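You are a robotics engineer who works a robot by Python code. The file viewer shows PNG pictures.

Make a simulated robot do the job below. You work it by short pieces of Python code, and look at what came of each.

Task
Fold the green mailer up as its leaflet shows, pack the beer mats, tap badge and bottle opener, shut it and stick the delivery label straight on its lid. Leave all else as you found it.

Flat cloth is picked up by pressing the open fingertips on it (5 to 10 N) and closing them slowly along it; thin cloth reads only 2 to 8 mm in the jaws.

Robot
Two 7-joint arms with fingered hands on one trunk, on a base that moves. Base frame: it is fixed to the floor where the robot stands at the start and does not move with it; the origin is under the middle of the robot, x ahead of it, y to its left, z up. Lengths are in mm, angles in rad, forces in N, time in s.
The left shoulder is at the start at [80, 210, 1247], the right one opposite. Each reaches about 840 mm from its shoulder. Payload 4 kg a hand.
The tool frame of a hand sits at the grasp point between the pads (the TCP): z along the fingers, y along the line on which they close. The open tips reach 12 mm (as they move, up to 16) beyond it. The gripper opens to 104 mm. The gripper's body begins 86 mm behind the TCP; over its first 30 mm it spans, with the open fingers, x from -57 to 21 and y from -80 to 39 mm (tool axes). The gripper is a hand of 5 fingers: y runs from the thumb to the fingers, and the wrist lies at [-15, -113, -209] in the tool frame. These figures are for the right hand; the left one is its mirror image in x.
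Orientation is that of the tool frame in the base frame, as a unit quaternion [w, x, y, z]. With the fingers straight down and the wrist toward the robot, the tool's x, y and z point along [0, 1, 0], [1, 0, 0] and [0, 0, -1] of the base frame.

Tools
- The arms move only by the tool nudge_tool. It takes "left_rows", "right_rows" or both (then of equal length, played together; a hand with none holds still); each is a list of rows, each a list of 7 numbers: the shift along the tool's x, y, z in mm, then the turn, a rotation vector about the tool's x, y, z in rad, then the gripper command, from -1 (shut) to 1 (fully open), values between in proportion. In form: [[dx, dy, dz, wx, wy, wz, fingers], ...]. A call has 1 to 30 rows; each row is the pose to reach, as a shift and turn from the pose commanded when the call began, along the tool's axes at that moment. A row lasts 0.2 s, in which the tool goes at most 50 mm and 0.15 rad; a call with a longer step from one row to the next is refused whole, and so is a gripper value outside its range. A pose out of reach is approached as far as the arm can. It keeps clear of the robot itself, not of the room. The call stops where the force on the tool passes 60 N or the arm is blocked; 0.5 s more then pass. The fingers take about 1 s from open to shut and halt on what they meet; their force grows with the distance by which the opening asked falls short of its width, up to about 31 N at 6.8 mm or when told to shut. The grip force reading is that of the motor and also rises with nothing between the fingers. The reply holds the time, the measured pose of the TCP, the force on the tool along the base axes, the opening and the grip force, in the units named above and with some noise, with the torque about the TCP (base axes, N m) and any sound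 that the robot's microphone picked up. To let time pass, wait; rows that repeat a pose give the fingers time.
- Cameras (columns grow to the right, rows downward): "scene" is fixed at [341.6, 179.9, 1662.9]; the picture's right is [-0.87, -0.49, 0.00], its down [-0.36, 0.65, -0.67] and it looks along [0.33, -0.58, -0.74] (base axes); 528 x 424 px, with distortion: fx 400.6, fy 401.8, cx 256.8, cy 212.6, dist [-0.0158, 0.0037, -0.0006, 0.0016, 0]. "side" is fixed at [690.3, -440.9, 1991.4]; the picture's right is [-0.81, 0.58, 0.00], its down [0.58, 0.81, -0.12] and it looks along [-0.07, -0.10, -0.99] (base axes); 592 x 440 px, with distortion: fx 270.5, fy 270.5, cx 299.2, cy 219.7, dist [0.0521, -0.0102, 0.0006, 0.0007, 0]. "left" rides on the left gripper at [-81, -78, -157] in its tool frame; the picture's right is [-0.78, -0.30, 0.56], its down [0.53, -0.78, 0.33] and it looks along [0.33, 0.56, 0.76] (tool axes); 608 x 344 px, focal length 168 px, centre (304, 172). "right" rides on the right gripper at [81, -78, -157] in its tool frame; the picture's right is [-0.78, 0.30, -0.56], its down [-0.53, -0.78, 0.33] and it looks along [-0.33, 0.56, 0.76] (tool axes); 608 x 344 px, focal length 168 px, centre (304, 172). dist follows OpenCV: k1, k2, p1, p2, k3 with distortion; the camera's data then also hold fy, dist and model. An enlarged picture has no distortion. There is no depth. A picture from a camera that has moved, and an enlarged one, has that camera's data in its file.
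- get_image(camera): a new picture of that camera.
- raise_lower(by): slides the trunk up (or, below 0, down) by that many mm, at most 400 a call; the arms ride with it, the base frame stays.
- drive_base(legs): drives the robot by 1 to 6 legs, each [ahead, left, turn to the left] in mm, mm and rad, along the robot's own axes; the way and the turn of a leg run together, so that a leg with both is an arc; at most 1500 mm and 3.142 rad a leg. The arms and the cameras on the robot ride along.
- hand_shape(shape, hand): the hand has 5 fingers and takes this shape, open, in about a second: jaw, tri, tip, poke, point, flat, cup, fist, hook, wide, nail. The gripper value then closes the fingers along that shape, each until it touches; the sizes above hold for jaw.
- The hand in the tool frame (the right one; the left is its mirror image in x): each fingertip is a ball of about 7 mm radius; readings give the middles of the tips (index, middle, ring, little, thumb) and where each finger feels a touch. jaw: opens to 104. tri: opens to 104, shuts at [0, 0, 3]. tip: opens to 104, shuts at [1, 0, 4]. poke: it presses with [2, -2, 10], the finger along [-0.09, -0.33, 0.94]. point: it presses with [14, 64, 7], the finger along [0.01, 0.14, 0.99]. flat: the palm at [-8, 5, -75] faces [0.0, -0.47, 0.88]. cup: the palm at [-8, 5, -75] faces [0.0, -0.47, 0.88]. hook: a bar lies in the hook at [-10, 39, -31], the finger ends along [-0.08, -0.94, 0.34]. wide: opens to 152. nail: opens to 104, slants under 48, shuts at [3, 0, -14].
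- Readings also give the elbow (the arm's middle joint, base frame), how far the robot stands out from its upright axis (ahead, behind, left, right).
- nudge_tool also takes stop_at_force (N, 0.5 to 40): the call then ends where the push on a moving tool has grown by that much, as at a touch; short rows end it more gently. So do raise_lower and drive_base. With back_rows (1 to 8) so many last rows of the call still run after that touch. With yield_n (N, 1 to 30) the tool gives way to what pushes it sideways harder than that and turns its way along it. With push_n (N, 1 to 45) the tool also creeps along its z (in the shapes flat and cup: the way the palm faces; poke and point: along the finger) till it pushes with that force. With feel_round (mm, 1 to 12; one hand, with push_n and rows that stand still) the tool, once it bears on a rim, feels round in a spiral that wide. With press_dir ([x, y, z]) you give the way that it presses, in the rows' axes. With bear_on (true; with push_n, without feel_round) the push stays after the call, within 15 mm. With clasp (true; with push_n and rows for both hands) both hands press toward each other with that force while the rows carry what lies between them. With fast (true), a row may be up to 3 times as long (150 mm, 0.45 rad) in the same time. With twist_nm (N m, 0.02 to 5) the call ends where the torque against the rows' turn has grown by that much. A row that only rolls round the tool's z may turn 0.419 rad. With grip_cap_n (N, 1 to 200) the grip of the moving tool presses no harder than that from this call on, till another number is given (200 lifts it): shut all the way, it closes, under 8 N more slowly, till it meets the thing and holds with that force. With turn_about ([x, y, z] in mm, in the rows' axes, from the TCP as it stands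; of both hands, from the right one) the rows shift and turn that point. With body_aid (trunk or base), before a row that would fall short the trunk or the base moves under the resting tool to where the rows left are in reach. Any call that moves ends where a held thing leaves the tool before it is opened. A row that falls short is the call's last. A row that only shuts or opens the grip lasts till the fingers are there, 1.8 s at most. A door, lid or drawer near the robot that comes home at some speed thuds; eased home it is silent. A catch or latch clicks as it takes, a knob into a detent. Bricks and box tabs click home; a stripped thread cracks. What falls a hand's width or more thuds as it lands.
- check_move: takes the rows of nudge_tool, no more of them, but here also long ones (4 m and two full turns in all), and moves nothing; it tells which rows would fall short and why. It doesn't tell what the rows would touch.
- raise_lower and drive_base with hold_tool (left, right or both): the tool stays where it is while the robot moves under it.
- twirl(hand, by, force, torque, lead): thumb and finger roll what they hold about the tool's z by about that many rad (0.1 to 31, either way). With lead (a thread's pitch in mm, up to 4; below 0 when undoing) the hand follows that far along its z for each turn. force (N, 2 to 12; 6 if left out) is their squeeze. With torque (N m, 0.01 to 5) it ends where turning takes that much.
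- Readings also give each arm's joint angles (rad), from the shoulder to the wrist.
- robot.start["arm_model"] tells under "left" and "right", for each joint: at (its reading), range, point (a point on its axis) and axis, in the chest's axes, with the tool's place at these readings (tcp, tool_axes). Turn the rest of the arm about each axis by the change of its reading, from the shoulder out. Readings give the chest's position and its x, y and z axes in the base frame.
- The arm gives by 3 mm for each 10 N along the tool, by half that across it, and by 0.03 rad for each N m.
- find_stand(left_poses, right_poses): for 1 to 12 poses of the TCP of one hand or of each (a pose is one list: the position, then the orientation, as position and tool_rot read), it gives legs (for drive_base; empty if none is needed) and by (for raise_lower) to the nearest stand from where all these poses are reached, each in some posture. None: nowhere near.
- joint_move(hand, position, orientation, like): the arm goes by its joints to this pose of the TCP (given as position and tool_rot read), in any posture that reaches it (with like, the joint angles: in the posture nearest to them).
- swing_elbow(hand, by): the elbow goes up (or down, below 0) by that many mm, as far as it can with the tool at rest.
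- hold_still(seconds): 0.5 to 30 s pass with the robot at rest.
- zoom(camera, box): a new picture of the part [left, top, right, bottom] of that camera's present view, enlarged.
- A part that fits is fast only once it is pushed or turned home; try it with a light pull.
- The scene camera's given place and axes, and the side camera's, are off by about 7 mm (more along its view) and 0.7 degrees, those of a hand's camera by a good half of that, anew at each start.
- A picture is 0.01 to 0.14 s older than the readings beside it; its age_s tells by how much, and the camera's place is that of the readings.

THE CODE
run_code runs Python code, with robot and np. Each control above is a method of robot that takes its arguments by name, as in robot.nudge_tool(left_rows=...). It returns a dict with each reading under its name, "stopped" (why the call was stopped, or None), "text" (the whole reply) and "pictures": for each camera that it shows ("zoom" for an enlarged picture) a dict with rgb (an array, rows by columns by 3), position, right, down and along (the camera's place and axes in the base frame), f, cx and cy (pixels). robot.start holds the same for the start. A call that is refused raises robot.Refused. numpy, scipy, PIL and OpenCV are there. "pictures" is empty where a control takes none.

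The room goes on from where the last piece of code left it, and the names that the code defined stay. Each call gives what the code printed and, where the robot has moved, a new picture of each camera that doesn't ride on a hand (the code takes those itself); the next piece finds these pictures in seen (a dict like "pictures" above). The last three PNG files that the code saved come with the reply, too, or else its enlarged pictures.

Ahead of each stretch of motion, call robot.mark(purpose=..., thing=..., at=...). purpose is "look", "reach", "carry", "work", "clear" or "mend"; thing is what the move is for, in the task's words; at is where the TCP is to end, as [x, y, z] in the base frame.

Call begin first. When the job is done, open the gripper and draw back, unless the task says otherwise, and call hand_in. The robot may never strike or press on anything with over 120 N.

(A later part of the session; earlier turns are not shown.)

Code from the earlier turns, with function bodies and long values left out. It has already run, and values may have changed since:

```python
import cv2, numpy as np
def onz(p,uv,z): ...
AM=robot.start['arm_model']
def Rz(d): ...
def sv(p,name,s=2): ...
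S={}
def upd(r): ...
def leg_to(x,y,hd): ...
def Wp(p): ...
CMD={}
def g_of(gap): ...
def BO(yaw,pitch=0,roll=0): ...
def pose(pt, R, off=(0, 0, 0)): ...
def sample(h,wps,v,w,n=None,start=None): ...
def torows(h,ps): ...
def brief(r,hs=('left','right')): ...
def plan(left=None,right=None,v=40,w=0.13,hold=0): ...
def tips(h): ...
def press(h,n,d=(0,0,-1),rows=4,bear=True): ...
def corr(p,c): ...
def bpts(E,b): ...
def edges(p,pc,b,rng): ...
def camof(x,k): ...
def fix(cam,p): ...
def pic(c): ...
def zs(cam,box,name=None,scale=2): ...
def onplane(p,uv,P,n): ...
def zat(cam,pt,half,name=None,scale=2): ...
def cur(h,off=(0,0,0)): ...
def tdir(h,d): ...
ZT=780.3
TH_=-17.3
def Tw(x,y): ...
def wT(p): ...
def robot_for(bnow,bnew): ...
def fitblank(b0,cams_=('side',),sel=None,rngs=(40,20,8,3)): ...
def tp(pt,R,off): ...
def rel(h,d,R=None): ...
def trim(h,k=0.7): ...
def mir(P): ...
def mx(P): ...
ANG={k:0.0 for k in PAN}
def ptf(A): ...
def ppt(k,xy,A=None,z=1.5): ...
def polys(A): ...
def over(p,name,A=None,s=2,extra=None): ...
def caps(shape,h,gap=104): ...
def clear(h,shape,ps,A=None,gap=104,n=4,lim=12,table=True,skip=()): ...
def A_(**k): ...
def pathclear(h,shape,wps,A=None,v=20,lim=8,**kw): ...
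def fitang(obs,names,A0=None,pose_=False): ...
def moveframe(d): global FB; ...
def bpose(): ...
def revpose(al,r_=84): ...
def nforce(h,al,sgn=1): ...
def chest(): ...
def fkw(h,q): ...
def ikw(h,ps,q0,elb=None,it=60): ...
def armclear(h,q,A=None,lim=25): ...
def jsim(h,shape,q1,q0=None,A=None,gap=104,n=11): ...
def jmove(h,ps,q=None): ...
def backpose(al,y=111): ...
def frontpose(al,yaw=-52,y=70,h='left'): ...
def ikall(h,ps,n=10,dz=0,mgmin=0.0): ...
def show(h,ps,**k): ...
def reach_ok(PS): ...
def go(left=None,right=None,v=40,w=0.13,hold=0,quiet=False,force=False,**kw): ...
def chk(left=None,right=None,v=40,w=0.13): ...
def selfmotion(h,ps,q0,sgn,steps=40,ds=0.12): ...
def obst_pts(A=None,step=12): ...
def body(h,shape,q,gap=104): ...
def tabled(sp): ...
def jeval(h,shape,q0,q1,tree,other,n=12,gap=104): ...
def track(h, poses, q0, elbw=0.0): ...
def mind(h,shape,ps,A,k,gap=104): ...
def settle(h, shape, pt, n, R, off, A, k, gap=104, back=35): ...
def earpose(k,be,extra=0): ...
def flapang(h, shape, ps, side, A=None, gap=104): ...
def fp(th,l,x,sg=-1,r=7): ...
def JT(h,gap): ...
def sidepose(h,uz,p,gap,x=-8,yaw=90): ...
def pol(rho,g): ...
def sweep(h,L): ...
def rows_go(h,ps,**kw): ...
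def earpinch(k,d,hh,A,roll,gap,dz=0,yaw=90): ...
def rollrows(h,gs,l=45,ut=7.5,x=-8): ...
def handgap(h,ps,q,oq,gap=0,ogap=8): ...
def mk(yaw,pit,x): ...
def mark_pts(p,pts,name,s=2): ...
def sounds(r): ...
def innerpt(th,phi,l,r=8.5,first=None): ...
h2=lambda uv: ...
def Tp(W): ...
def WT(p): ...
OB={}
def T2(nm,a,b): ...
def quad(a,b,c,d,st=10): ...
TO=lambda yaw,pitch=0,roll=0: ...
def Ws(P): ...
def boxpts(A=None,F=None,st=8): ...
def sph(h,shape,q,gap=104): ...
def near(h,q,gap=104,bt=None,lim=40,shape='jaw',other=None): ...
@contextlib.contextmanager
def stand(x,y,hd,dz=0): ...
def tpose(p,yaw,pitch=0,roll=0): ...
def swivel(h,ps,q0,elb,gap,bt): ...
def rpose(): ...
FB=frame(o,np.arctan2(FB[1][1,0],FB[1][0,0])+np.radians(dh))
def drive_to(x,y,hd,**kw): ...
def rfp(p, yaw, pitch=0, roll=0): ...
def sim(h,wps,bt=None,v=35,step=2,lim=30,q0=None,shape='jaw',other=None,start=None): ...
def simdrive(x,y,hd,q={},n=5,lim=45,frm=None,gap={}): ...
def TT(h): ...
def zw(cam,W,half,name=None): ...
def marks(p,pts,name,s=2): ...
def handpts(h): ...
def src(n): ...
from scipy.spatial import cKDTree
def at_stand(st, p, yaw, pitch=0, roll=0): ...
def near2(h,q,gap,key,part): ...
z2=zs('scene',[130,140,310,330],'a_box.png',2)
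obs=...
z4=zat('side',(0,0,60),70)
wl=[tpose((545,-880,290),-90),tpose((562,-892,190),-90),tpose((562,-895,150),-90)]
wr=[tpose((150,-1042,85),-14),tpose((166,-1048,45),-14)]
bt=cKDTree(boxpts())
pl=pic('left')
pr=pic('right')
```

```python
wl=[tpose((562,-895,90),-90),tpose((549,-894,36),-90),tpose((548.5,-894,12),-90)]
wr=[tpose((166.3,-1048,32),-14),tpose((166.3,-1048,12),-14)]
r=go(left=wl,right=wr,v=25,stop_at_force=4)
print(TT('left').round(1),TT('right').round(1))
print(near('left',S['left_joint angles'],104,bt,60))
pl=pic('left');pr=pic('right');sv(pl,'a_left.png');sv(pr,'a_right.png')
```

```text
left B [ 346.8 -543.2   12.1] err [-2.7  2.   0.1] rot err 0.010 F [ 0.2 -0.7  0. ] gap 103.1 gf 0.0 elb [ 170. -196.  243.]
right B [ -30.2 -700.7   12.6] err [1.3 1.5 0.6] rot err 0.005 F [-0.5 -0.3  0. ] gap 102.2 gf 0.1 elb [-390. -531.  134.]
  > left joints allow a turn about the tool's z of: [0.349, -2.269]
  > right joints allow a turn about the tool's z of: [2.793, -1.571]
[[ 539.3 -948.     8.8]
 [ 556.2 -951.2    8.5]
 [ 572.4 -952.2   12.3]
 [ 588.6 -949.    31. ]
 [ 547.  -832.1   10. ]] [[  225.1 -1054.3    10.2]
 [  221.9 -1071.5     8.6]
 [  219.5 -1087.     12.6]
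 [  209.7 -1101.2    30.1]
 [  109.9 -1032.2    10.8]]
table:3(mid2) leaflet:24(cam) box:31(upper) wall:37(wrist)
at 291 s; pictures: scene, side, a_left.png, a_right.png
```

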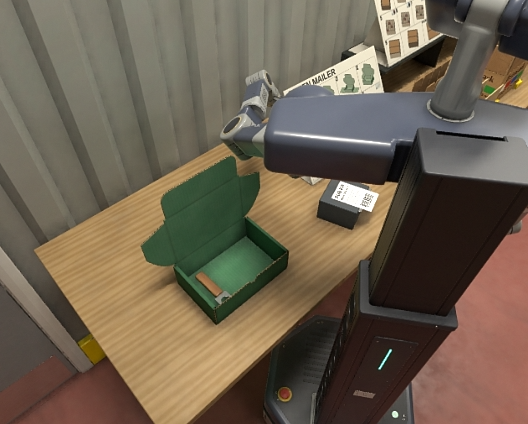

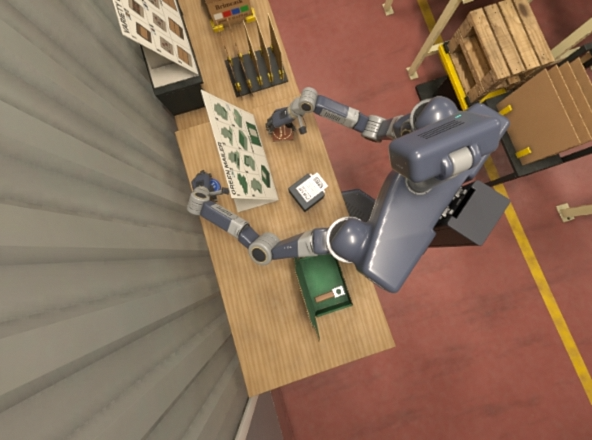

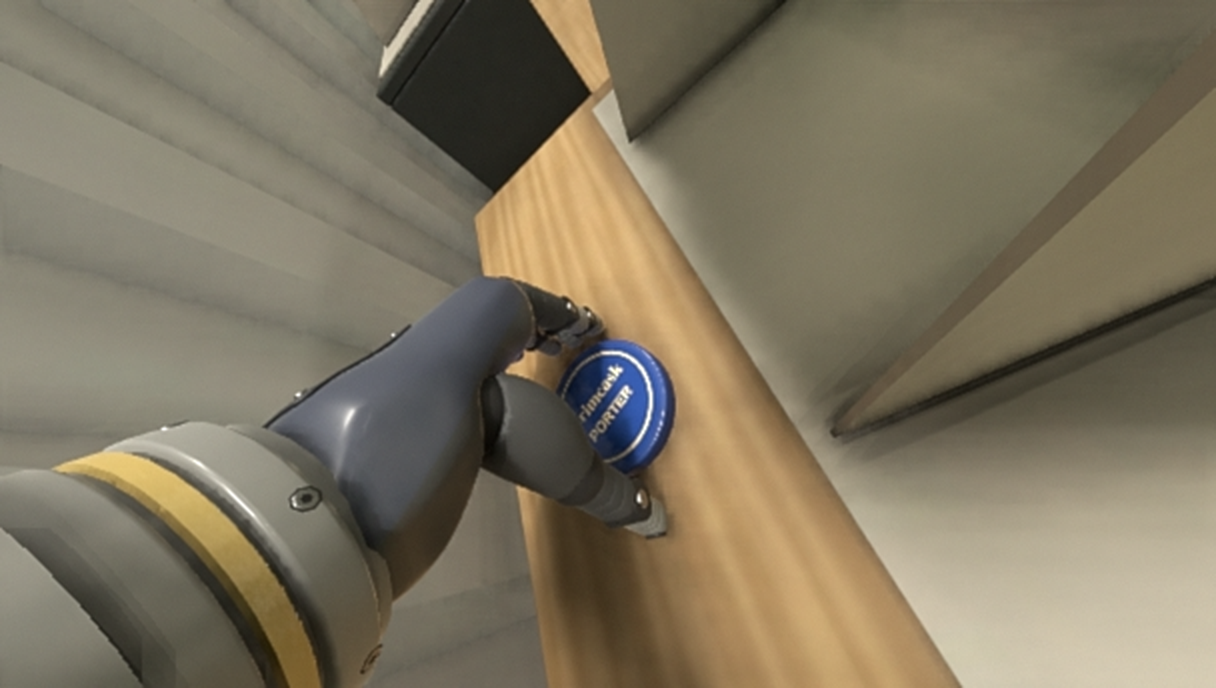

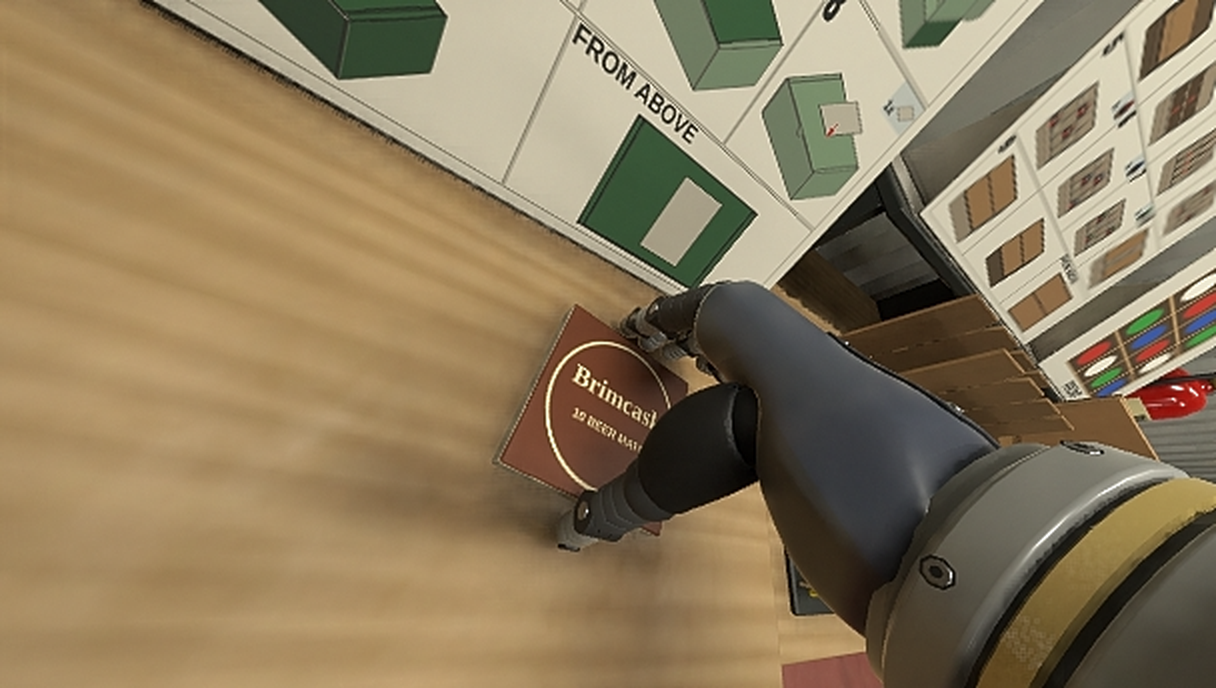

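```python
r=go(left=[tpose((550,-896,9),-90,-0.7),tpose((550,-896,9),-90,-0.7)+(g_of(60),)],right=[tpose((165.5,-1048.5,10),-14),tpose((165.5,-1048.5,10),-14)+(g_of(75),)],hold=3,grip_cap_n=16)
print(TT('left').round(1),TT('right').round(1))
pl=pic('left');pr=pic('right');sv(pl,'a_left.png');sv(pr,'a_right.png')
```

```text
left B [ 348.4 -545.5   11.8] err [-2.6  1.7  2.8] rot err 0.007 F [0.  0.9 4.6] gap 74.8 gf 16.1 elb [ 171. -200.  249.]
right B [ -31.3 -701.8   14. ] err [1.  0.9 4. ] rot err 0.005 F [0.3 0.6 0.5] gap 88.8 gf 15.7 elb [-390. -531.  134.]
  > left_mean force: [-0.49, 0.87, 3.87]
  > left_touch: [[-4.8, 39.8, 4.9], [9.4, 41.9, 6.8], -, -, [0.9, -36.9, 3.5]]
  > right_mean force: [0.22, -0.24, -0.15]
  > right_touch: [[6.1, 46.4, 1.0], [-11.2, 47.6, 4.5], [-27.3, 47.6, 0.3], -, [-0.1, -46.2, -0.6]]
  > left joints allow a turn about the tool's z of: [0.349, -2.094]
  > right joints allow a turn about the tool's z of: [2.793, -1.571]
[[ 541.6 -938.6    7.7]
 [ 558.5 -938.6    7.4]
 [ 574.5 -934.6   11.5]
 [ 589.3 -931.6   23.3]
 [ 546.2 -852.4    7.9]] [[  218.2 -1054.      9.1]
 [  214.5 -1071.     10.5]
 [  210.1 -1087.5    14.2]
 [  203.6 -1100.3    29.7]
 [  116.1 -1035.5    11.2]]
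at 293 s; pictures: scene, side, a_left.png, a_right.png
```

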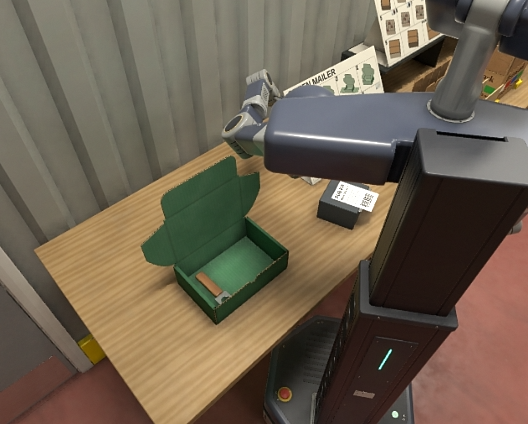

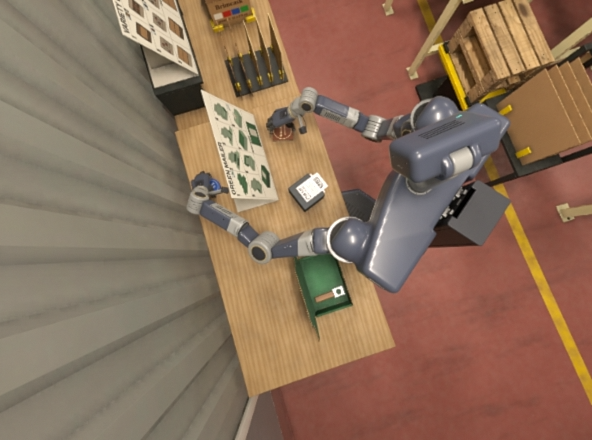

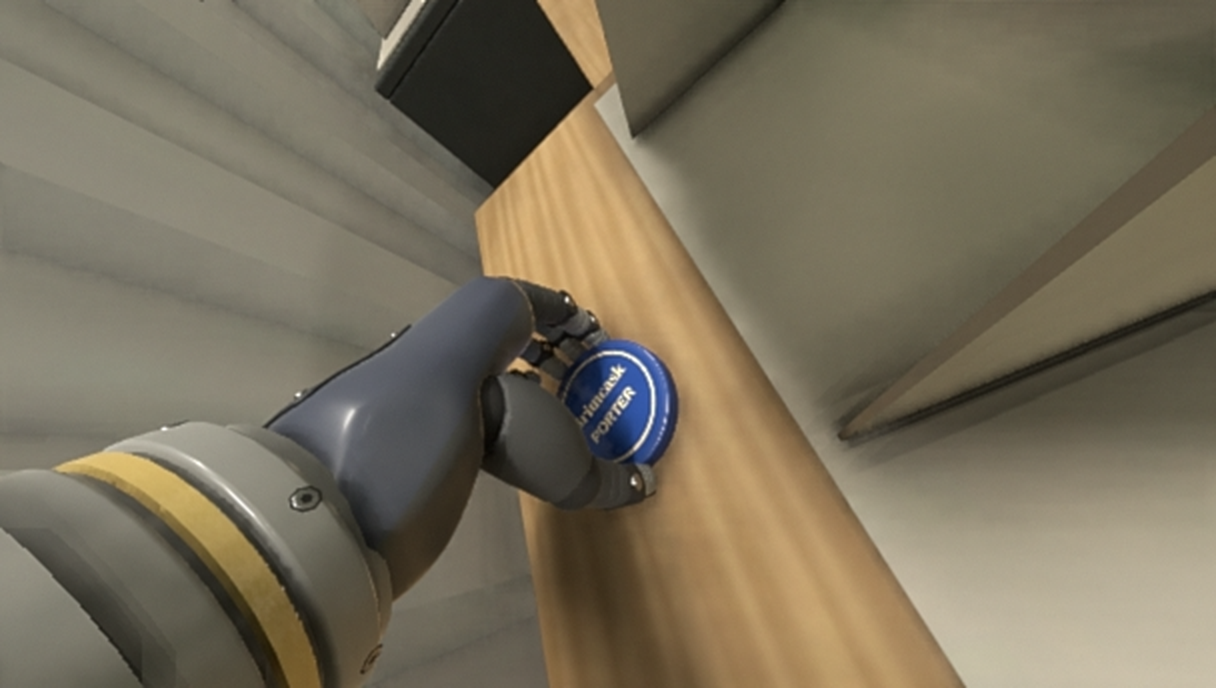

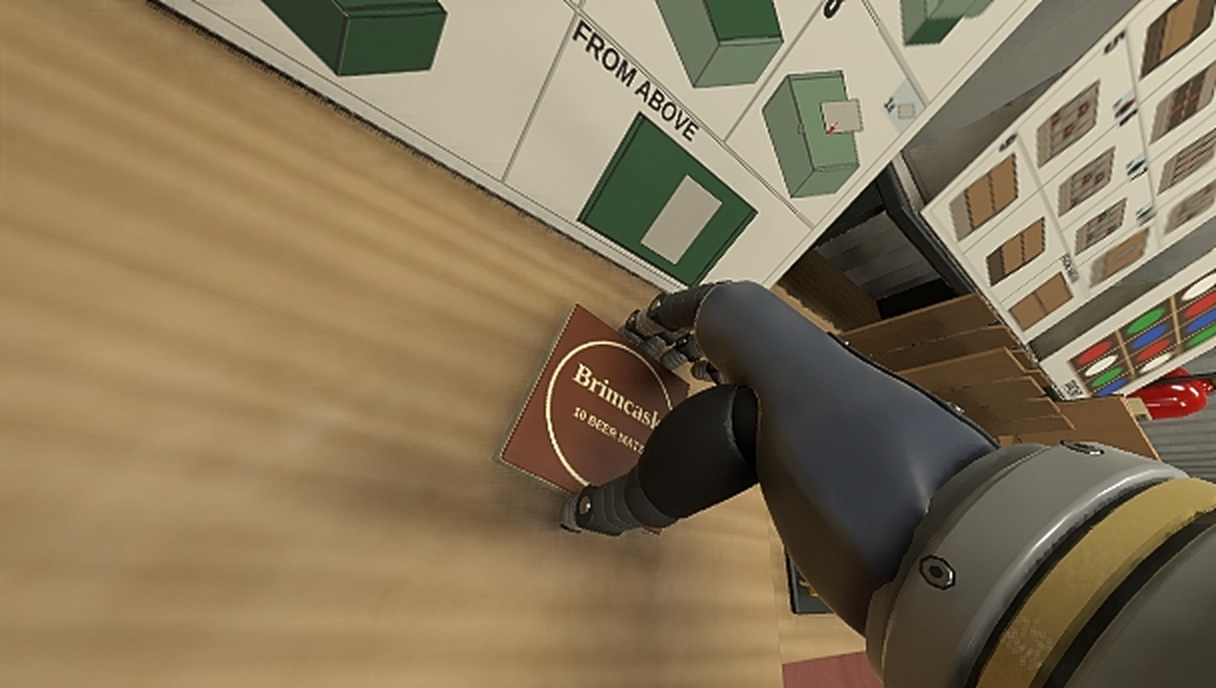

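```python
robot.mark(purpose='carry',thing='tap badge and beer mats',at=[float(x) for x in Wp((0,-40,17))])
r=go(left=[tpose((551,-896,22),-90),tpose((552,-896,40),-90)],right=[tpose((165,-1048.5,24),-14),tpose((160,-1046,42),-14)],v=12)
print(TT('left').round(1),TT('right').round(1))
pl=pic('left');pr=pic('right');sv(pl,'a_left.png');sv(pr,'a_right.png')
```

```text
left B [ 352.2 -547.4   39.6] err [-0.7 -0.2 -0.4] rot err 0.006 F [-0.6  1.1  0.4] gap 74.8 gf 16.0 elb [ 177. -195.  255.]
right B [ -35.5 -700.1   45.2] err [2.3 0.2 3.2] rot err 0.004 F [0.3 0.8 0. ] gap 88.9 gf 15.8 elb [-388. -538.  138.]
  > left_touch: [[-3.9, 40.0, 5.7], [9.2, 39.4, 4.1], -, -, [-1.0, -37.2, 3.4]]
  > right_touch: [[6.1, 47.2, 1.7], [-11.2, 47.1, 3.7], [-27.0, 47.6, 0.1], -, [0.8, -46.8, -0.1]]
  > left joints allow a turn about the tool's z of: [0.349, -2.269]
  > right joints allow a turn about the tool's z of: [2.967, -1.745]
[[ 545.4 -940.6   35.6]
 [ 563.6 -941.2   36.4]
 [ 578.8 -935.4   39.8]
 [ 592.9 -934.5   51. ]
 [ 550.  -854.4   35.5]] [[  212.9 -1052.1    41.7]
 [  210.2 -1069.4    41.7]
 [  205.8 -1084.9    45.5]
 [  199.2 -1098.7    61. ]
 [  111.9 -1033.7    42.5]]
at 294 s; pictures: scene, side, a_left.png, a_right.png
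```

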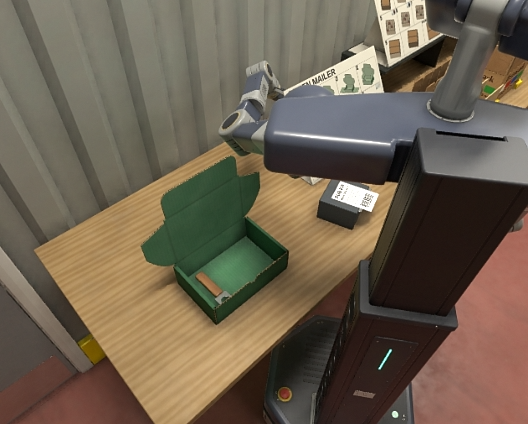

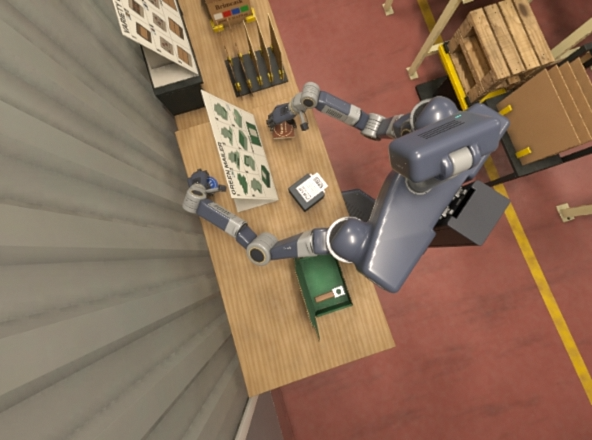

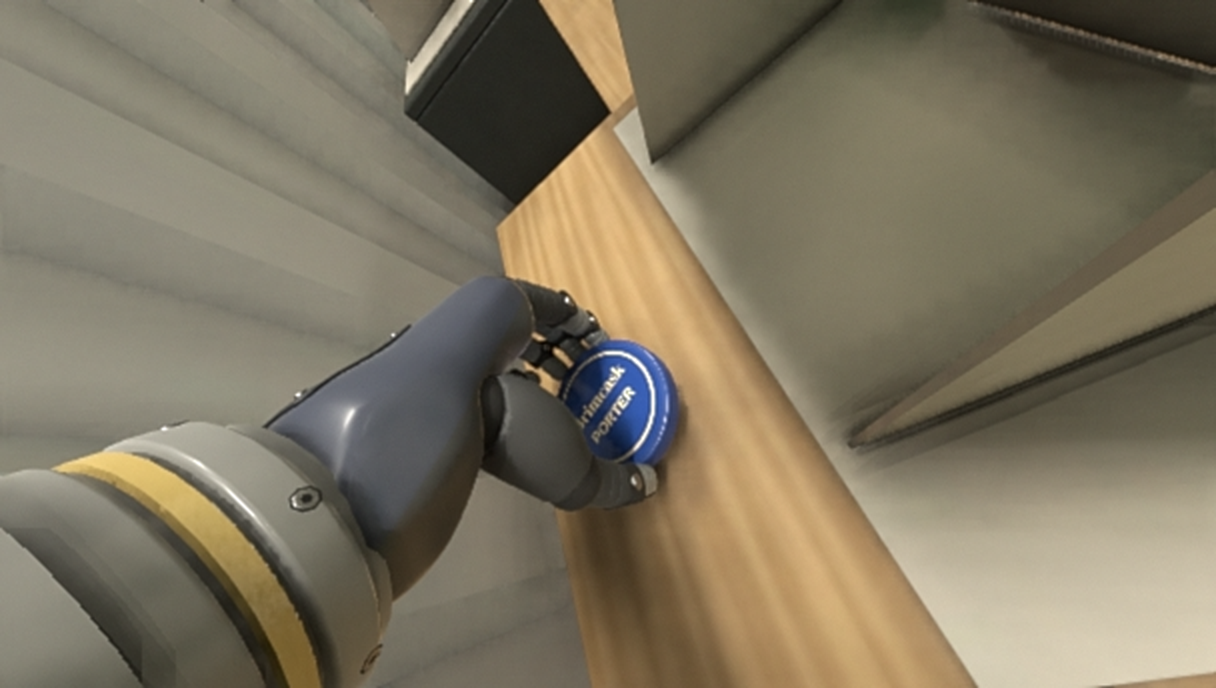

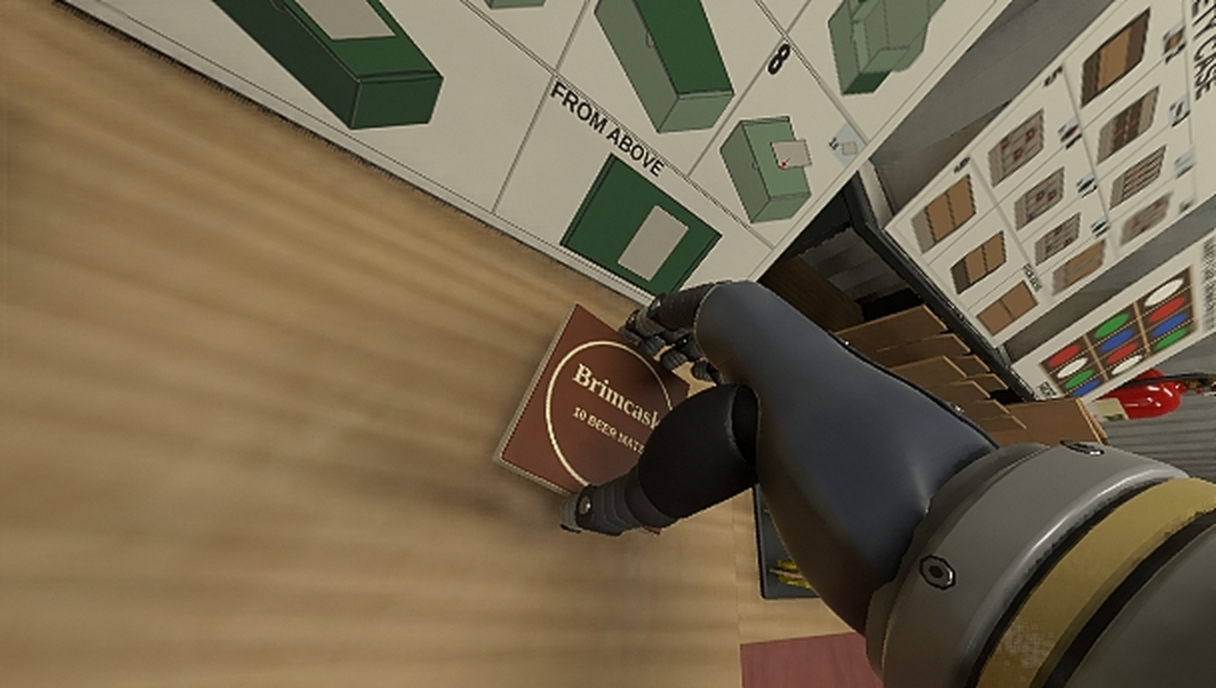

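```python
zl=zs('right',[265,62,375,155],'a_leaf.png',2)
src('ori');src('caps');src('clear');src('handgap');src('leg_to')
print({k:np.round(v,0).tolist() for k,v in JT.items()} if isinstance(JT,dict) else JT)
print(np.round(AM['right']['range'],2),np.round(AM['left']['range'],2))
```

```text
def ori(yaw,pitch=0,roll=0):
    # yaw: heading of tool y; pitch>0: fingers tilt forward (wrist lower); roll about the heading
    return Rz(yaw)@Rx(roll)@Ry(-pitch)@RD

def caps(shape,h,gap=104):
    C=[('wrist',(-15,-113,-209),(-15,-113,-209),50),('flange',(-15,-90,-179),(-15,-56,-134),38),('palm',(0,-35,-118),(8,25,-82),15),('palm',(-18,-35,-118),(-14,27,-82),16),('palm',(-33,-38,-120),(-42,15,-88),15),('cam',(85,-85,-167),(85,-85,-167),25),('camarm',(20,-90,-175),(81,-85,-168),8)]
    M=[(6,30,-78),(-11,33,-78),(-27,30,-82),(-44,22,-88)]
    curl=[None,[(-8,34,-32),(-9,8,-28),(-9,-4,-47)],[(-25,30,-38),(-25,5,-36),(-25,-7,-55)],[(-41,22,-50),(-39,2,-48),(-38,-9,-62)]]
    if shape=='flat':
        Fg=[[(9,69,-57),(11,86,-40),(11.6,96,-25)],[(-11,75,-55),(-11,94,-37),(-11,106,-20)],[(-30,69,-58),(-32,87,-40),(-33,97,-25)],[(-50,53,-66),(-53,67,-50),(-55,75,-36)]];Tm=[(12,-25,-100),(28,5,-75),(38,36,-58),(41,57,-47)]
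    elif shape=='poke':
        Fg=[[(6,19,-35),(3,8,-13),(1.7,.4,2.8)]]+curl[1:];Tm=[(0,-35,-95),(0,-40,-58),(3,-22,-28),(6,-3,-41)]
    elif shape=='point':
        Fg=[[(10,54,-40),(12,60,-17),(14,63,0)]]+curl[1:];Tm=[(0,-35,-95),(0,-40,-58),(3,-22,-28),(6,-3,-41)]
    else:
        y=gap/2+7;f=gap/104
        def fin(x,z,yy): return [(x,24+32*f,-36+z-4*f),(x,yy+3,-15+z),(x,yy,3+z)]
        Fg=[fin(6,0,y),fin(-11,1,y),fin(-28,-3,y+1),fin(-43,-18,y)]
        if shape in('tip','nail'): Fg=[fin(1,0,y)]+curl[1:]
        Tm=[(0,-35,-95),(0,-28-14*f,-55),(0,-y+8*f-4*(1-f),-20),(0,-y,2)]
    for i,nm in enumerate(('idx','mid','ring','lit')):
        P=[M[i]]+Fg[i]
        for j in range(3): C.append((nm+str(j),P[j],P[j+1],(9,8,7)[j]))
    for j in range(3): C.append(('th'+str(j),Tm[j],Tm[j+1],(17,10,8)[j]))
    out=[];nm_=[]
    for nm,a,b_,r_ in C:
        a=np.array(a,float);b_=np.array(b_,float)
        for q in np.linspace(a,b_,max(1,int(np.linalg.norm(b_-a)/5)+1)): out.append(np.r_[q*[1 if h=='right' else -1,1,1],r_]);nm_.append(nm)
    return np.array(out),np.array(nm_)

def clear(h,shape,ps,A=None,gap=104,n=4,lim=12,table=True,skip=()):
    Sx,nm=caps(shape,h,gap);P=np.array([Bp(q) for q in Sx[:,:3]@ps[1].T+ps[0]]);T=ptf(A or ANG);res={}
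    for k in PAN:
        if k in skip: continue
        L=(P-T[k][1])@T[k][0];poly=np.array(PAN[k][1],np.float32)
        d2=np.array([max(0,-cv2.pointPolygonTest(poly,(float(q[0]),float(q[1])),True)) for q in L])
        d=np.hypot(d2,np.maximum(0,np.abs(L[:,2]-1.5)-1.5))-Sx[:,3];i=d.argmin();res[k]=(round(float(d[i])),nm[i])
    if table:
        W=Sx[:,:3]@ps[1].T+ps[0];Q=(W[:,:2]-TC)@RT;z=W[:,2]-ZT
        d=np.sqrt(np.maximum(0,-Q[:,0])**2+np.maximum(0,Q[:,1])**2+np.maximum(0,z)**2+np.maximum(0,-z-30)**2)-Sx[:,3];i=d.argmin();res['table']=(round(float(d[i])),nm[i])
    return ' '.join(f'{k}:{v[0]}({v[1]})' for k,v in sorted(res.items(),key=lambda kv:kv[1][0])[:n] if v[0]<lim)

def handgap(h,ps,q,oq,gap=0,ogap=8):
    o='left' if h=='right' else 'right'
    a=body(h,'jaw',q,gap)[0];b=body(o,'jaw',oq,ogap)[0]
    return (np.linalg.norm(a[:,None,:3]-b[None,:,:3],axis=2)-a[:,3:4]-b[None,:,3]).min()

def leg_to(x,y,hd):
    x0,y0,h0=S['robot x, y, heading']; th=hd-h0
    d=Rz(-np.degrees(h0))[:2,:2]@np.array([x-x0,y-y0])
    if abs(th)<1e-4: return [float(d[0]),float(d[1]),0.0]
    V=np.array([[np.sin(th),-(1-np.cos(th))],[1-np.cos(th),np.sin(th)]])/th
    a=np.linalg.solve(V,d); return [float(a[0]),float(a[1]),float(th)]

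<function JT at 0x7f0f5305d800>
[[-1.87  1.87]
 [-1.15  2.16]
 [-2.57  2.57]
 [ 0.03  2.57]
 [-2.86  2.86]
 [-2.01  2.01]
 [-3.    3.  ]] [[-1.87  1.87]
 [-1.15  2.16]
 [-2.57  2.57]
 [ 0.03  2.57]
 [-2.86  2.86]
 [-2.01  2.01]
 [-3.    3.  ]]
at 294 s; pictures: a_leaf.png
```

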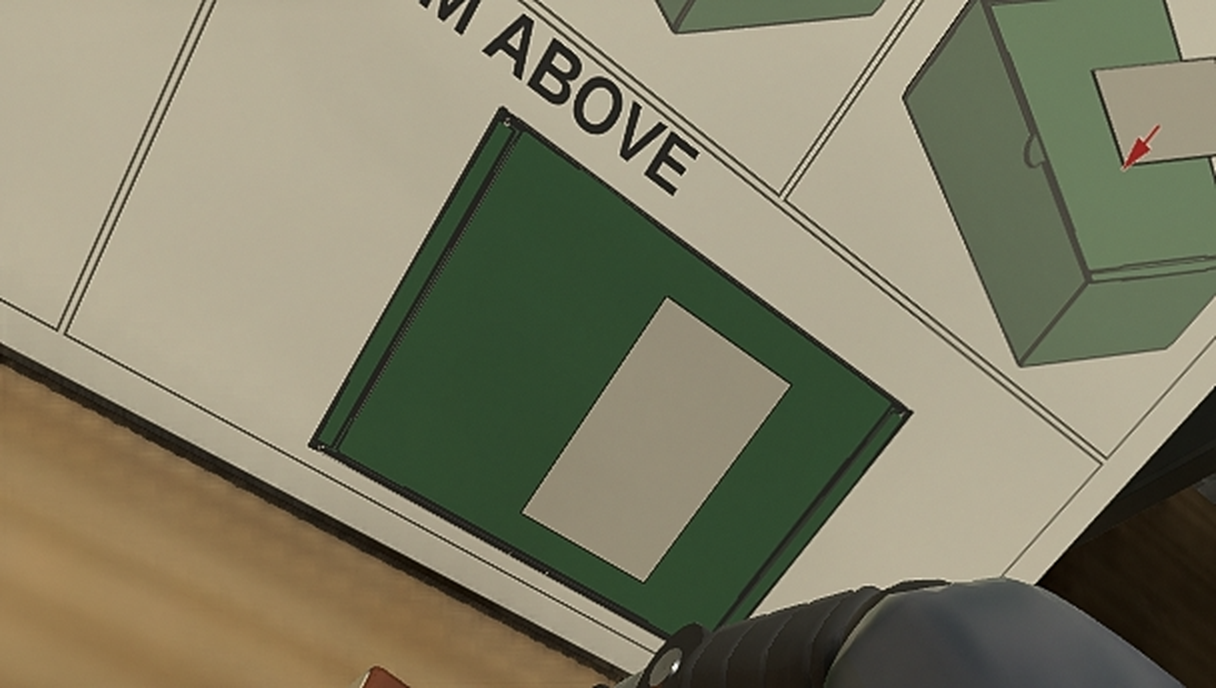

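```python
def inter(a,b,c,d):
    l1=np.cross([*a,1],[*b,1]);l2=np.cross([*c,1],[*d,1]);p=np.cross(l1,l2);return p[:2]/p[2]
BRc=inter((310,445),(665,640),(913,412),(735,622))
H=cv2.getPerspectiveTransform(np.float32([(501,106),(913,412),BRc,(310,445)]),np.float32([(78,121),(78,-121),(-78,-121),(-78,121)]))
L_=cv2.perspectiveTransform(np.float32([[(667,296),(791,385),(643,582),(521,513)]]),H)[0];print(L_.round(1),L_.mean(0))
def HS(h,az,el=0,roll=0):
    # handshake pose: fingers point along azimuth az (box frame), tipped down by el; index on top
    z=np.array([np.cos(np.radians(el))*np.cos(np.radians(az)),np.cos(np.radians(el))*np.sin(np.radians(az)),-np.sin(np.radians(el))])
    s=1 if h=='right' else -1
    y=s*np.array([np.sin(np.radians(az)),-np.cos(np.radians(az)),0]);x=np.cross(y,z)
    return FB[1]@np.c_[x,y,z]@Rz(s*roll)
print((FB[1].T@HS('right',90)).round(2),(FB[1].T@HS('left',-90)).round(2))
KP={'R mats':('right',pose((5,-35,17),BO(90))),'R mats70':('right',pose((5,-35,17),BO(70))),'L badge':('left',pose((0,-20,30),BO(-90))),
'R sw0':('right',pose((75,-162,165),HS('right',90,15))),'R sw1':('right',pose((22,-68,165),HS('right',55,15))),
'R hold':('right',pose((-5,-10,38),BO(45))),
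'L post':('left',pose((78,20,205),HS('left',0,0))),'L post-20':('left',pose((78,20,205),HS('left',-20,0))),
'R tk0':('right',pose((160,0,285),BO(0,0))),'R tk0 20':('right',pose((158,0,303),BO(0,20))),'R tk1':('right',pose((-10,0,192),BO(0,0))),'R tk2':('right',pose((-50,0,115),BO(0,55)))}
for st in [(-280,-346,0,0),(-280,-346,0,100),(-340,-346,0,60),(-230,-346,0,100)]:
    print(st)
    with stand(*st):
        for k,(h,ps) in KP.items():
            o=ikall(h,ps,5)
            print('  ',k,[(round(x[1],2),x[0].round(1).tolist(),x[2].round(0).tolist()) for x in o[:1]])
```

```text
[[ 57.3  17.5]
 [ 57.  -59.1]
 [-56.9 -61.6]
 [-57.1  16. ]] [  0.09 -21.8 ]
[[ 0.  1.  0.]
 [ 0. -0.  1.]
 [ 1.  0.  0.]] [[ 0.  1.  0.]
 [ 0.  0. -1.]
 [-1.  0.  0.]]
(-280, -346, 0, 0)
   R mats [(np.float64(0.78), [0.5, 0.9, -1.3, 1.3, 1.4, -1.2, -1.0], [-211.0, -340.0, 205.0])]
   R mats70 [(np.float64(0.81), [0.6, 0.7, -1.2, 1.4, 1.0, -1.2, -0.6], [-253.0, -326.0, 163.0])]
   L badge [(np.float64(0.88), [0.4, 1.0, -1.3, 1.2, 1.4, -1.1, -0.9], [-184.0, 319.0, 227.0])]
   R sw0 [(np.float64(0.85), [0.9, 0.5, -0.7, 1.4, 1.6, -1.2, 0.2], [-325.0, -322.0, 128.0])]
   R sw1 [(np.float64(0.57), [0.2, -0.2, -0.4, 2.0, 0.3, -0.5, 1.1], [-470.0, -204.0, 103.0])]
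   R hold [(np.float64(0.75), [0.4, 0.5, -1.1, 1.6, 0.5, -1.3, -0.1], [-279.0, -290.0, 134.0])]
   L post [(np.float64(0.68), [-1.2, 0.5, 0.5, 1.3, 1.4, 1.3, -0.2], [-362.0, 88.0, 124.0])]
   L post-20 [(np.float64(0.96), [-0.9, 0.2, 0.2, 1.6, 1.7, 1.0, -0.3], [-379.0, 166.0, 99.0])]
   R tk0 [(np.float64(0.64), [-0.8, 1.5, 1.0, 1.0, -1.1, -1.4, -0.1], [-220.0, 23.0, 360.0])]
   R tk0 20 [(np.float64(0.79), [-0.9, 1.2, 0.8, 1.4, -0.9, -1.2, -0.1], [-251.0, 15.0, 271.0])]
   R tk1 [(np.float64(0.51), [0.3, 1.7, -1.6, 1.8, 1.0, -1.5, 1.6], [-123.0, -315.0, 422.0])]
   R tk2 [(np.float64(0.77), [0.1, -0.3, -0.9, 1.8, 1.3, 0.8, -1.6], [-507.0, -217.0, 114.0])]
(-280, -346, 0, 100)
   R mats [(np.float64(0.88), [0.4, 0.7, -1.1, 1.0, 1.3, -1.1, -1.3], [-236.0, -302.0, 264.0])]
   R mats70 [(np.float64(0.97), [0.5, 0.5, -1.1, 1.2, 1.0, -1.0, -0.9], [-282.0, -293.0, 233.0])]
   L badge [(np.float64(0.95), [0.3, 0.8, -1.2, 1.0, 1.3, -1.1, -1.1], [-215.0, 283.0, 276.0])]
   R sw0 [(np.float64(0.85), [0.8, 0.4, -0.5, 1.1, 1.6, -1.2, -0.2], [-330.0, -294.0, 217.0])]
   R sw1 [(np.float64(0.86), [0.2, -0.2, -0.3, 1.7, 0.9, -0.2, 0.4], [-488.0, -201.0, 208.0])]
   R hold [(np.float64(1.0), [0.4, 0.3, -0.9, 1.4, 0.4, -1.0, -0.3], [-328.0, -258.0, 209.0])]
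   L post [(np.float64(0.67), [-1.2, 0.5, 0.5, 1.0, 1.3, 1.3, 0.2], [-366.0, 92.0, 221.0])]
   L post-20 [(np.float64(0.97), [-0.7, 0.2, -0.1, 1.3, 1.5, 1.0, 0.1], [-379.0, 188.0, 197.0])]
   R tk0 [(np.float64(0.7), [0.1, 1.5, -1.4, 1.1, 0.9, -1.3, 1.0], [-111.0, -269.0, 458.0])]
   R tk0 20 [(np.float64(0.88), [-1.0, 1.0, 0.9, 1.4, -0.8, -1.0, -0.0], [-285.0, 0.0, 319.0])]
   R tk1 [(np.float64(0.55), [0.2, 1.6, -1.9, 1.7, -2.3, 1.3, -1.4], [-116.0, -297.0, 506.0])]
   R tk2 [(np.float64(0.95), [-0.2, -0.2, -0.7, 1.5, 1.2, 0.9, -1.2], [-476.0, -239.0, 205.0])]
(-340, -346, 0, 60)
   R mats [(np.float64(0.75), [0.3, 0.9, -1.1, 0.8, 1.5, -1.2, -1.3], [-242.0, -289.0, 268.0])]
   R mats70 [(np.float64(0.97), [0.4, 0.8, -1.0, 1.0, 1.1, -1.0, -0.9], [-280.0, -297.0, 233.0])]
   L badge [(np.float64(0.74), [0.1, 1.0, -1.1, 0.8, 1.5, -1.1, -1.2], [-232.0, 261.0, 276.0])]
   R sw0 [(np.float64(0.86), [0.5, 0.6, -0.4, 0.9, 1.6, -1.1, -0.1], [-331.0, -300.0, 201.0])]
   R sw1 [(np.float64(0.9), [-0.1, 0.0, -0.0, 1.7, 0.5, -0.3, 0.9], [-483.0, -215.0, 156.0])]
   R hold [(np.float64(0.96), [0.3, 0.6, -0.9, 1.3, 0.6, -1.0, -0.3], [-321.0, -266.0, 197.0])]
   L post [(np.float64(0.74), [-0.9, 0.6, 0.4, 0.9, 1.3, 1.3, 0.1], [-379.0, 77.0, 200.0])]
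   L post-20 [(np.float64(1.02), [-0.4, 0.3, -0.3, 1.2, 1.7, 1.0, -0.0], [-388.0, 176.0, 167.0])]
   R tk0 [(np.float64(0.67), [-0.0, 1.5, -1.2, 0.7, 0.8, -1.3, 0.7], [-165.0, -218.0, 426.0])]
   R tk0 20 [(np.float64(0.95), [-0.8, 1.2, 0.9, 1.1, -0.9, -0.9, -0.0], [-295.0, 8.0, 340.0])]
   R tk1 [(np.float64(0.57), [-1.3, 1.3, 1.4, 1.6, -1.1, -1.1, -0.2], [-410.0, 67.0, 359.0])]
   R tk2 [(np.float64(1.06), [-0.5, -0.1, -0.3, 1.5, -1.7, -0.8, 1.8], [-491.0, -235.0, 157.0])]
(-230, -346, 0, 100)
   R mats [(np.float64(0.84), [0.6, 0.6, -1.2, 1.2, 1.1, -1.2, -1.2], [-231.0, -313.0, 241.0])]
   R mats70 [(np.float64(0.93), [0.7, 0.4, -1.2, 1.4, 0.8, -1.1, -0.9], [-282.0, -294.0, 216.0])]
   L badge [(np.float64(0.94), [0.4, 0.7, -1.3, 1.2, 1.2, -1.1, -1.0], [-202.0, 300.0, 255.0])]
   R sw0 [(np.float64(0.78), [1.0, 0.3, -0.7, 1.3, 1.5, -1.2, -0.2], [-324.0, -275.0, 204.0])]
   R sw1 [(np.float64(0.75), [0.1, -0.4, -0.2, 1.8, 1.1, -0.2, 0.2], [-488.0, -199.0, 227.0])]
   R hold [(np.float64(0.95), [0.5, 0.1, -1.0, 1.6, 0.3, -1.1, -0.3], [-335.0, -243.0, 198.0])]
   L post [(np.float64(0.53), [-1.2, 0.3, 0.4, 1.1, 1.4, 1.5, 0.1], [-335.0, 127.0, 207.0])]
   L post-20 [(np.float64(0.86), [-0.8, 0.1, -0.1, 1.4, 1.5, 1.1, 0.1], [-357.0, 210.0, 195.0])]
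   R tk0 [(np.float64(0.8), [-1.1, 1.3, 1.2, 1.3, -1.1, -1.2, -0.2], [-235.0, 52.0, 412.0])]
   R tk0 20 [(np.float64(0.67), [-1.2, 1.0, 1.1, 1.6, -0.8, -1.0, -0.1], [-283.0, 22.0, 320.0])]
   R tk1 [(np.float64(0.4), [-1.2, 0.4, 0.6, 1.9, -0.5, -1.6, 0.4], [-330.0, -121.0, 210.0])]
   R tk2 [(np.float64(0.82), [-0.2, -0.3, -0.7, 1.5, 1.1, 1.0, -1.2], [-462.0, -247.0, 218.0])]
at 294 s; pictures: none, as the robot has not moved
```

```python
ST3=(-280,-346,0)
wl=[tpose((562,-895,88),-90),tpose((562,-892,185),-90),tpose((520,-870,245),-90)]
wr=[tpose((75,-1005,70),-8)]
qL=sim('left',wl,bt,step=2,lim=60);qR=sim('right',wr,bt,step=3,lim=60)
def simarc(x,y,hd,q,dz=0,n=8,lim=80,gap=(75,89)):
    W=Tw(x,y);leg=leg_to(W[0],W[1],np.radians(hd+TH_));a=rpose()
    for f in np.linspace(0,1,n):
        th=leg[2]*f;V=np.array([[np.sin(th),-(1-np.cos(th))],[1-np.cos(th),np.sin(th)]])/th if abs(th)>1e-6 else np.eye(2)
        d=Rz(a[2])[:2,:2]@V@np.array(leg[:2])*f;s=np.array([a[0]+d[0],a[1]+d[1],a[2]+np.degrees(th)])
        with stand(*s,dz): print(s.round(0),'L',Tp(fkw('left',q['left'])[0]).round(0),near('left',q['left'],gap[0],bt,lim),'| R',Tp(fkw('right',q['right'])[0]).round(0),near('right',q['right'],gap[1],bt,lim))
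simarc(*ST3,{'left':qL,'right':qR},100)
```

```text
[ 558. -895.   71.] e0 m0.64 elb [ 388. -546.  269.] leaflet:24(cam) wall:25(wrist) box:41(upper)
  [ 562. -894.  134.] e0 m0.70 elb [ 399. -542.  295.] wall:21(wrist) leaflet:34(cam) box:46(upper)
  [ 555. -888.  195.] e0 m0.71 elb [ 408. -536.  320.] wall:28(wrist) box:51(upper)
  [ 520. -870.  245.] e0 m0.61 elb [ 414. -511.  329.] box:45(upper)
  [  132. -1032.    51.] e0 m0.63 elb [-202. -867.  127.] table:40(mid2)
  [   75. -1005.    70.] e0 m0.46 elb [-224. -834.  113.] table:59(mid2)
[ -96. -536.  -54.] L [ 518. -861.  347.] wall:66(wrist) | R [  73. -995.  172.] 
[-110. -499.  -46.] L [ 541. -740.  347.] wall:49(palm) | R [ 118. -932.  172.] 
[-129. -465.  -38.] L [ 549. -617.  347.] wall:37(lit0) | R [ 155. -864.  172.] 
[-152. -433.  -31.] L [ 540. -493.  347.] wall:42(lit0) | R [ 182. -791.  172.] 
[-180. -405.  -23.] L [ 514. -373.  347.] wall:64(lit0) | R [ 200. -715.  172.] 
[-210. -381.  -15.] L [ 473. -256.  347.]  | R [ 207. -637.  172.] 
[-244. -361.   -8.] L [ 417. -146.  347.]  | R [ 204. -559.  172.] box:30(ring1)
[-280. -346.   -0.] L [346. -45. 347.]  | R [ 190. -483.  172.] box:26(lit1)
at 294 s; pictures: none, as the robot has not moved
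```

```python
wr=[tpose((55,-995,70),-4)]
wl=[tpose((562,-895,88),-90),tpose((562,-892,185),-90),tpose((505,-870,245),-90)]
r=go(left=wl,right=wr,v=30)
def lift(by):
    r=upd(robot.raise_lower(by=by))
    for h in CMD: CMD[h]=(CMD[h][0]+[0,0,by],CMD[h][1])
    brief(r);return r
r=lift(100)
print(S['left_finger_gap'],S['right_finger_gap'])
simarc(*ST3,{h:S[h+'_joint angles'] for h in CMD},0,n=6)
```

```text
left B [ 303.6 -519.5  246.8] err [-2.2  2.1  1.8] rot err 0.010 F [ 0.2  0.7 -0.7] gap 72.3 gf 15.7 elb [ 208. -156.  328.]
right B [-142.2 -649.9   70.8] err [1.  0.1 0.8] rot err 0.005 F [-0.8  0.4 -1. ] gap 89.1 gf 15.9 elb [-430. -478.  108.]
  > left_touch: [[-5.2, 40.7, 4.9], [10.5, 40.4, 3.3], -, -, [0.7, -36.8, 3.8]]
  > right_touch: [[6.8, 47.1, 2.1], [-10.7, 46.8, 4.0], [-27.8, 47.7, -0.1], -, [0.0, -47.3, -0.7]]
  > left joints allow a turn about the tool's z of: [1.047, -2.793]
  > right joints allow a turn about the tool's z of: [1.745, -2.967]
left B [ 304.4 -520.2  345.3] err [-1.4  1.3  0.3] rot err 0.008 F [-0.4 -0.2 -0.5] gap 72.3 gf 16.2 elb [ 210. -155.  428.]
right B [-141.2 -648.9  170.9] err [2.  1.2 0.9] rot err 0.003 F [-0.4 -0.6 -0.7] gap 89.1 gf 15.7 elb [-432. -481.  212.]
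  > left_touch: [[-4.0, 40.3, 5.4], [9.9, 40.5, 4.7], -, -, [0.3, -37.8, 4.8]]
  > right_touch: [[5.8, 47.3, 1.3], [-11.5, 46.9, 4.5], [-27.2, 46.8, 0.3], -, [0.0, -47.3, 1.3]]
72.3 89.1
[ -96. -536.  -54.] L [ 501. -859.  349.]  | R [  53. -984.  175.] 
[-117. -485.  -43.] L [ 530. -692.  349.] wall:59(lit0) | R [ 113. -898.  175.] 
[-147. -439.  -32.] L [ 527. -522.  349.] wall:56(lit0) | R [ 156. -802.  175.] 
[-185. -400.  -21.] L [ 492. -356.  349.]  | R [ 180. -700.  175.] 
[-230. -369.  -11.] L [ 427. -199.  349.]  | R [ 185. -596.  175.] box:67(mid1)
[-280. -346.   -0.] L [335. -57. 349.]  | R [ 170. -492.  175.] box:46(lit1)
at 297 s; pictures: scene, side
```

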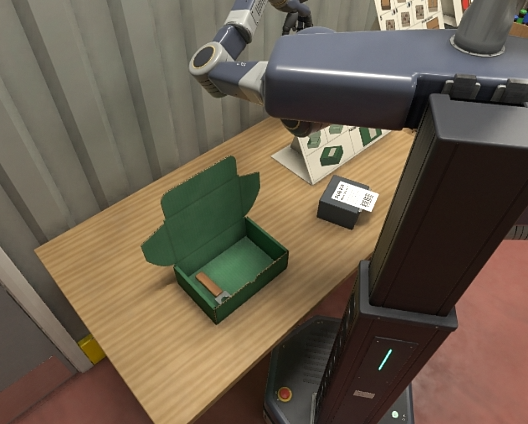

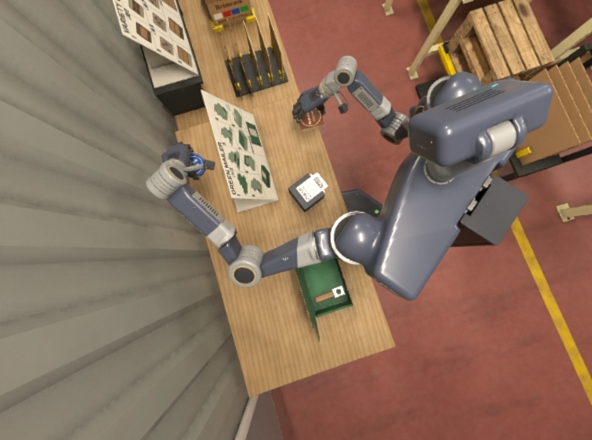

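```python
pl=pic('left');pr=pic('right');sv(pl,'a_left.png');sv(pr,'a_right.png');print(S['left_fingertips'])
```

```text
[[-5.8, 44.4, 3.8], [10.2, 44.3, 2.9], [27.6, 39.1, -0.2], [42.7, 38.5, -10.4], [0.0, -42.4, 3.4]]
at 297 s; pictures: a_left.png, a_right.png
```

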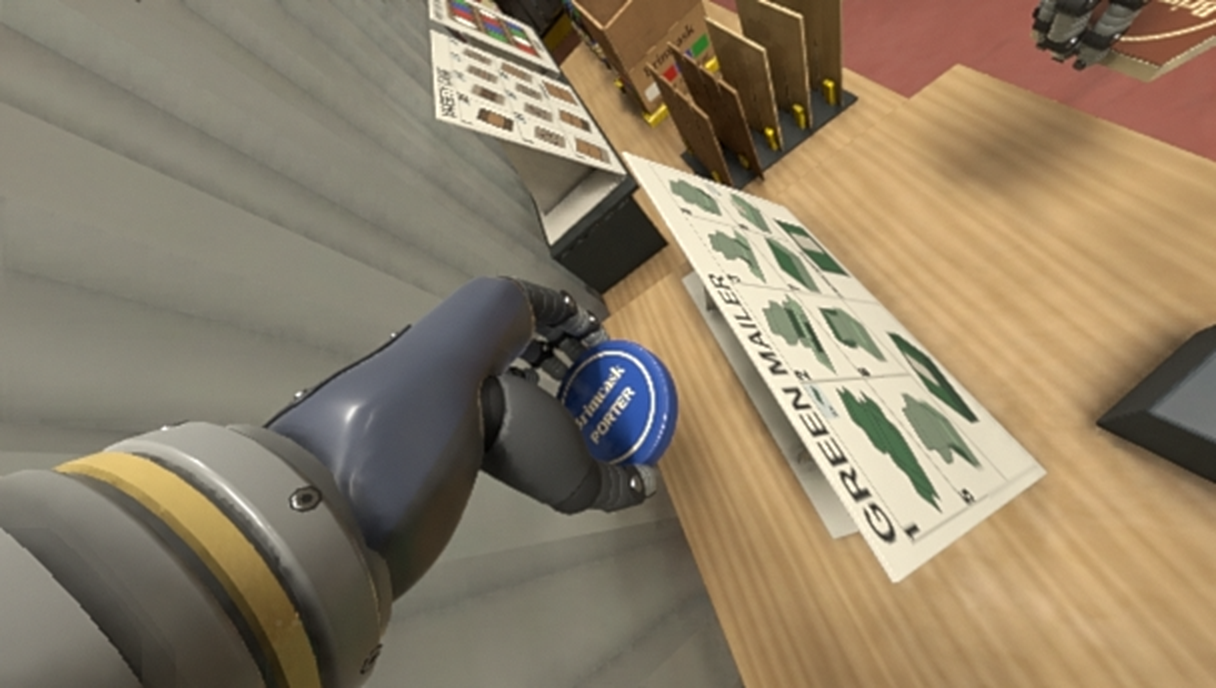

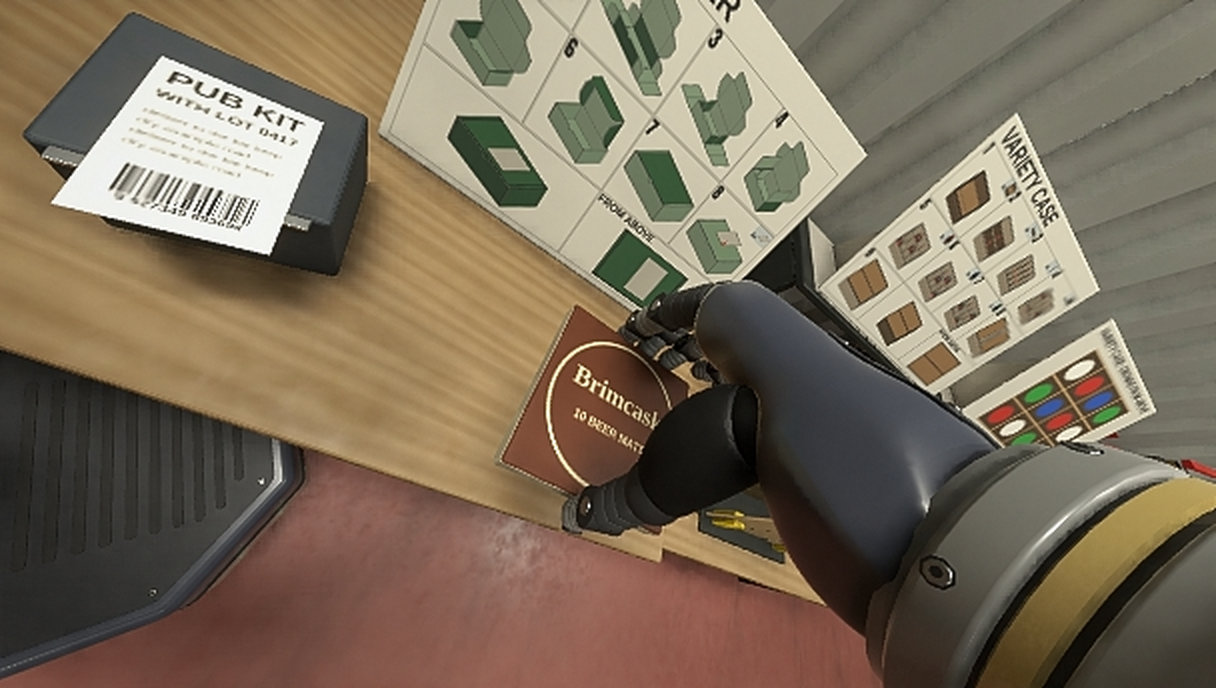

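```python
zLab=zs('right',[5,0,200,150],'a_lab.png',2)
r=drive_to(*ST3)
print(S['left_finger_gap'],S['right_finger_gap'],S['chest position'])
pr=pic('right');over(pr,'a_right.png')
z4=zat('side',(0,0,60),90);over(z4,'a_side.png')
```

```text
leg [-259.11   89.54    0.94] stopped None robot [-272.8 -352.4   -1.8] []
left B [149.4 261.6 345.7] err [-1.9 -0.3  0.3] rot err 0.001 F [ 0.2 -0.8 -1.5] gap 72.3 gf 15.8 elb [-196.  415.  430.]
right B [ -24.6 -167.4  171.6] err [0.3 2.3 0.9] rot err 0.005 F [ 0.1  1.  -0.4] gap 89.1 gf 16.5 elb [-337. -291.  211.]
  > left_touch: [[-4.4, 40.1, 5.2], [10.4, 40.0, 4.1], -, -, [-0.1, -35.8, 4.6]]
  > right_touch: [[6.9, 46.6, 2.4], [-11.0, 47.5, 3.2], [-27.4, 47.7, 1.6], -, [0.0, -47.2, 0.5]]
72.3 89.1 [225.0, -151.5, 1275.8]
at 301 s; pictures: scene, side, a_lab.png, a_right.png, a_side.png
```

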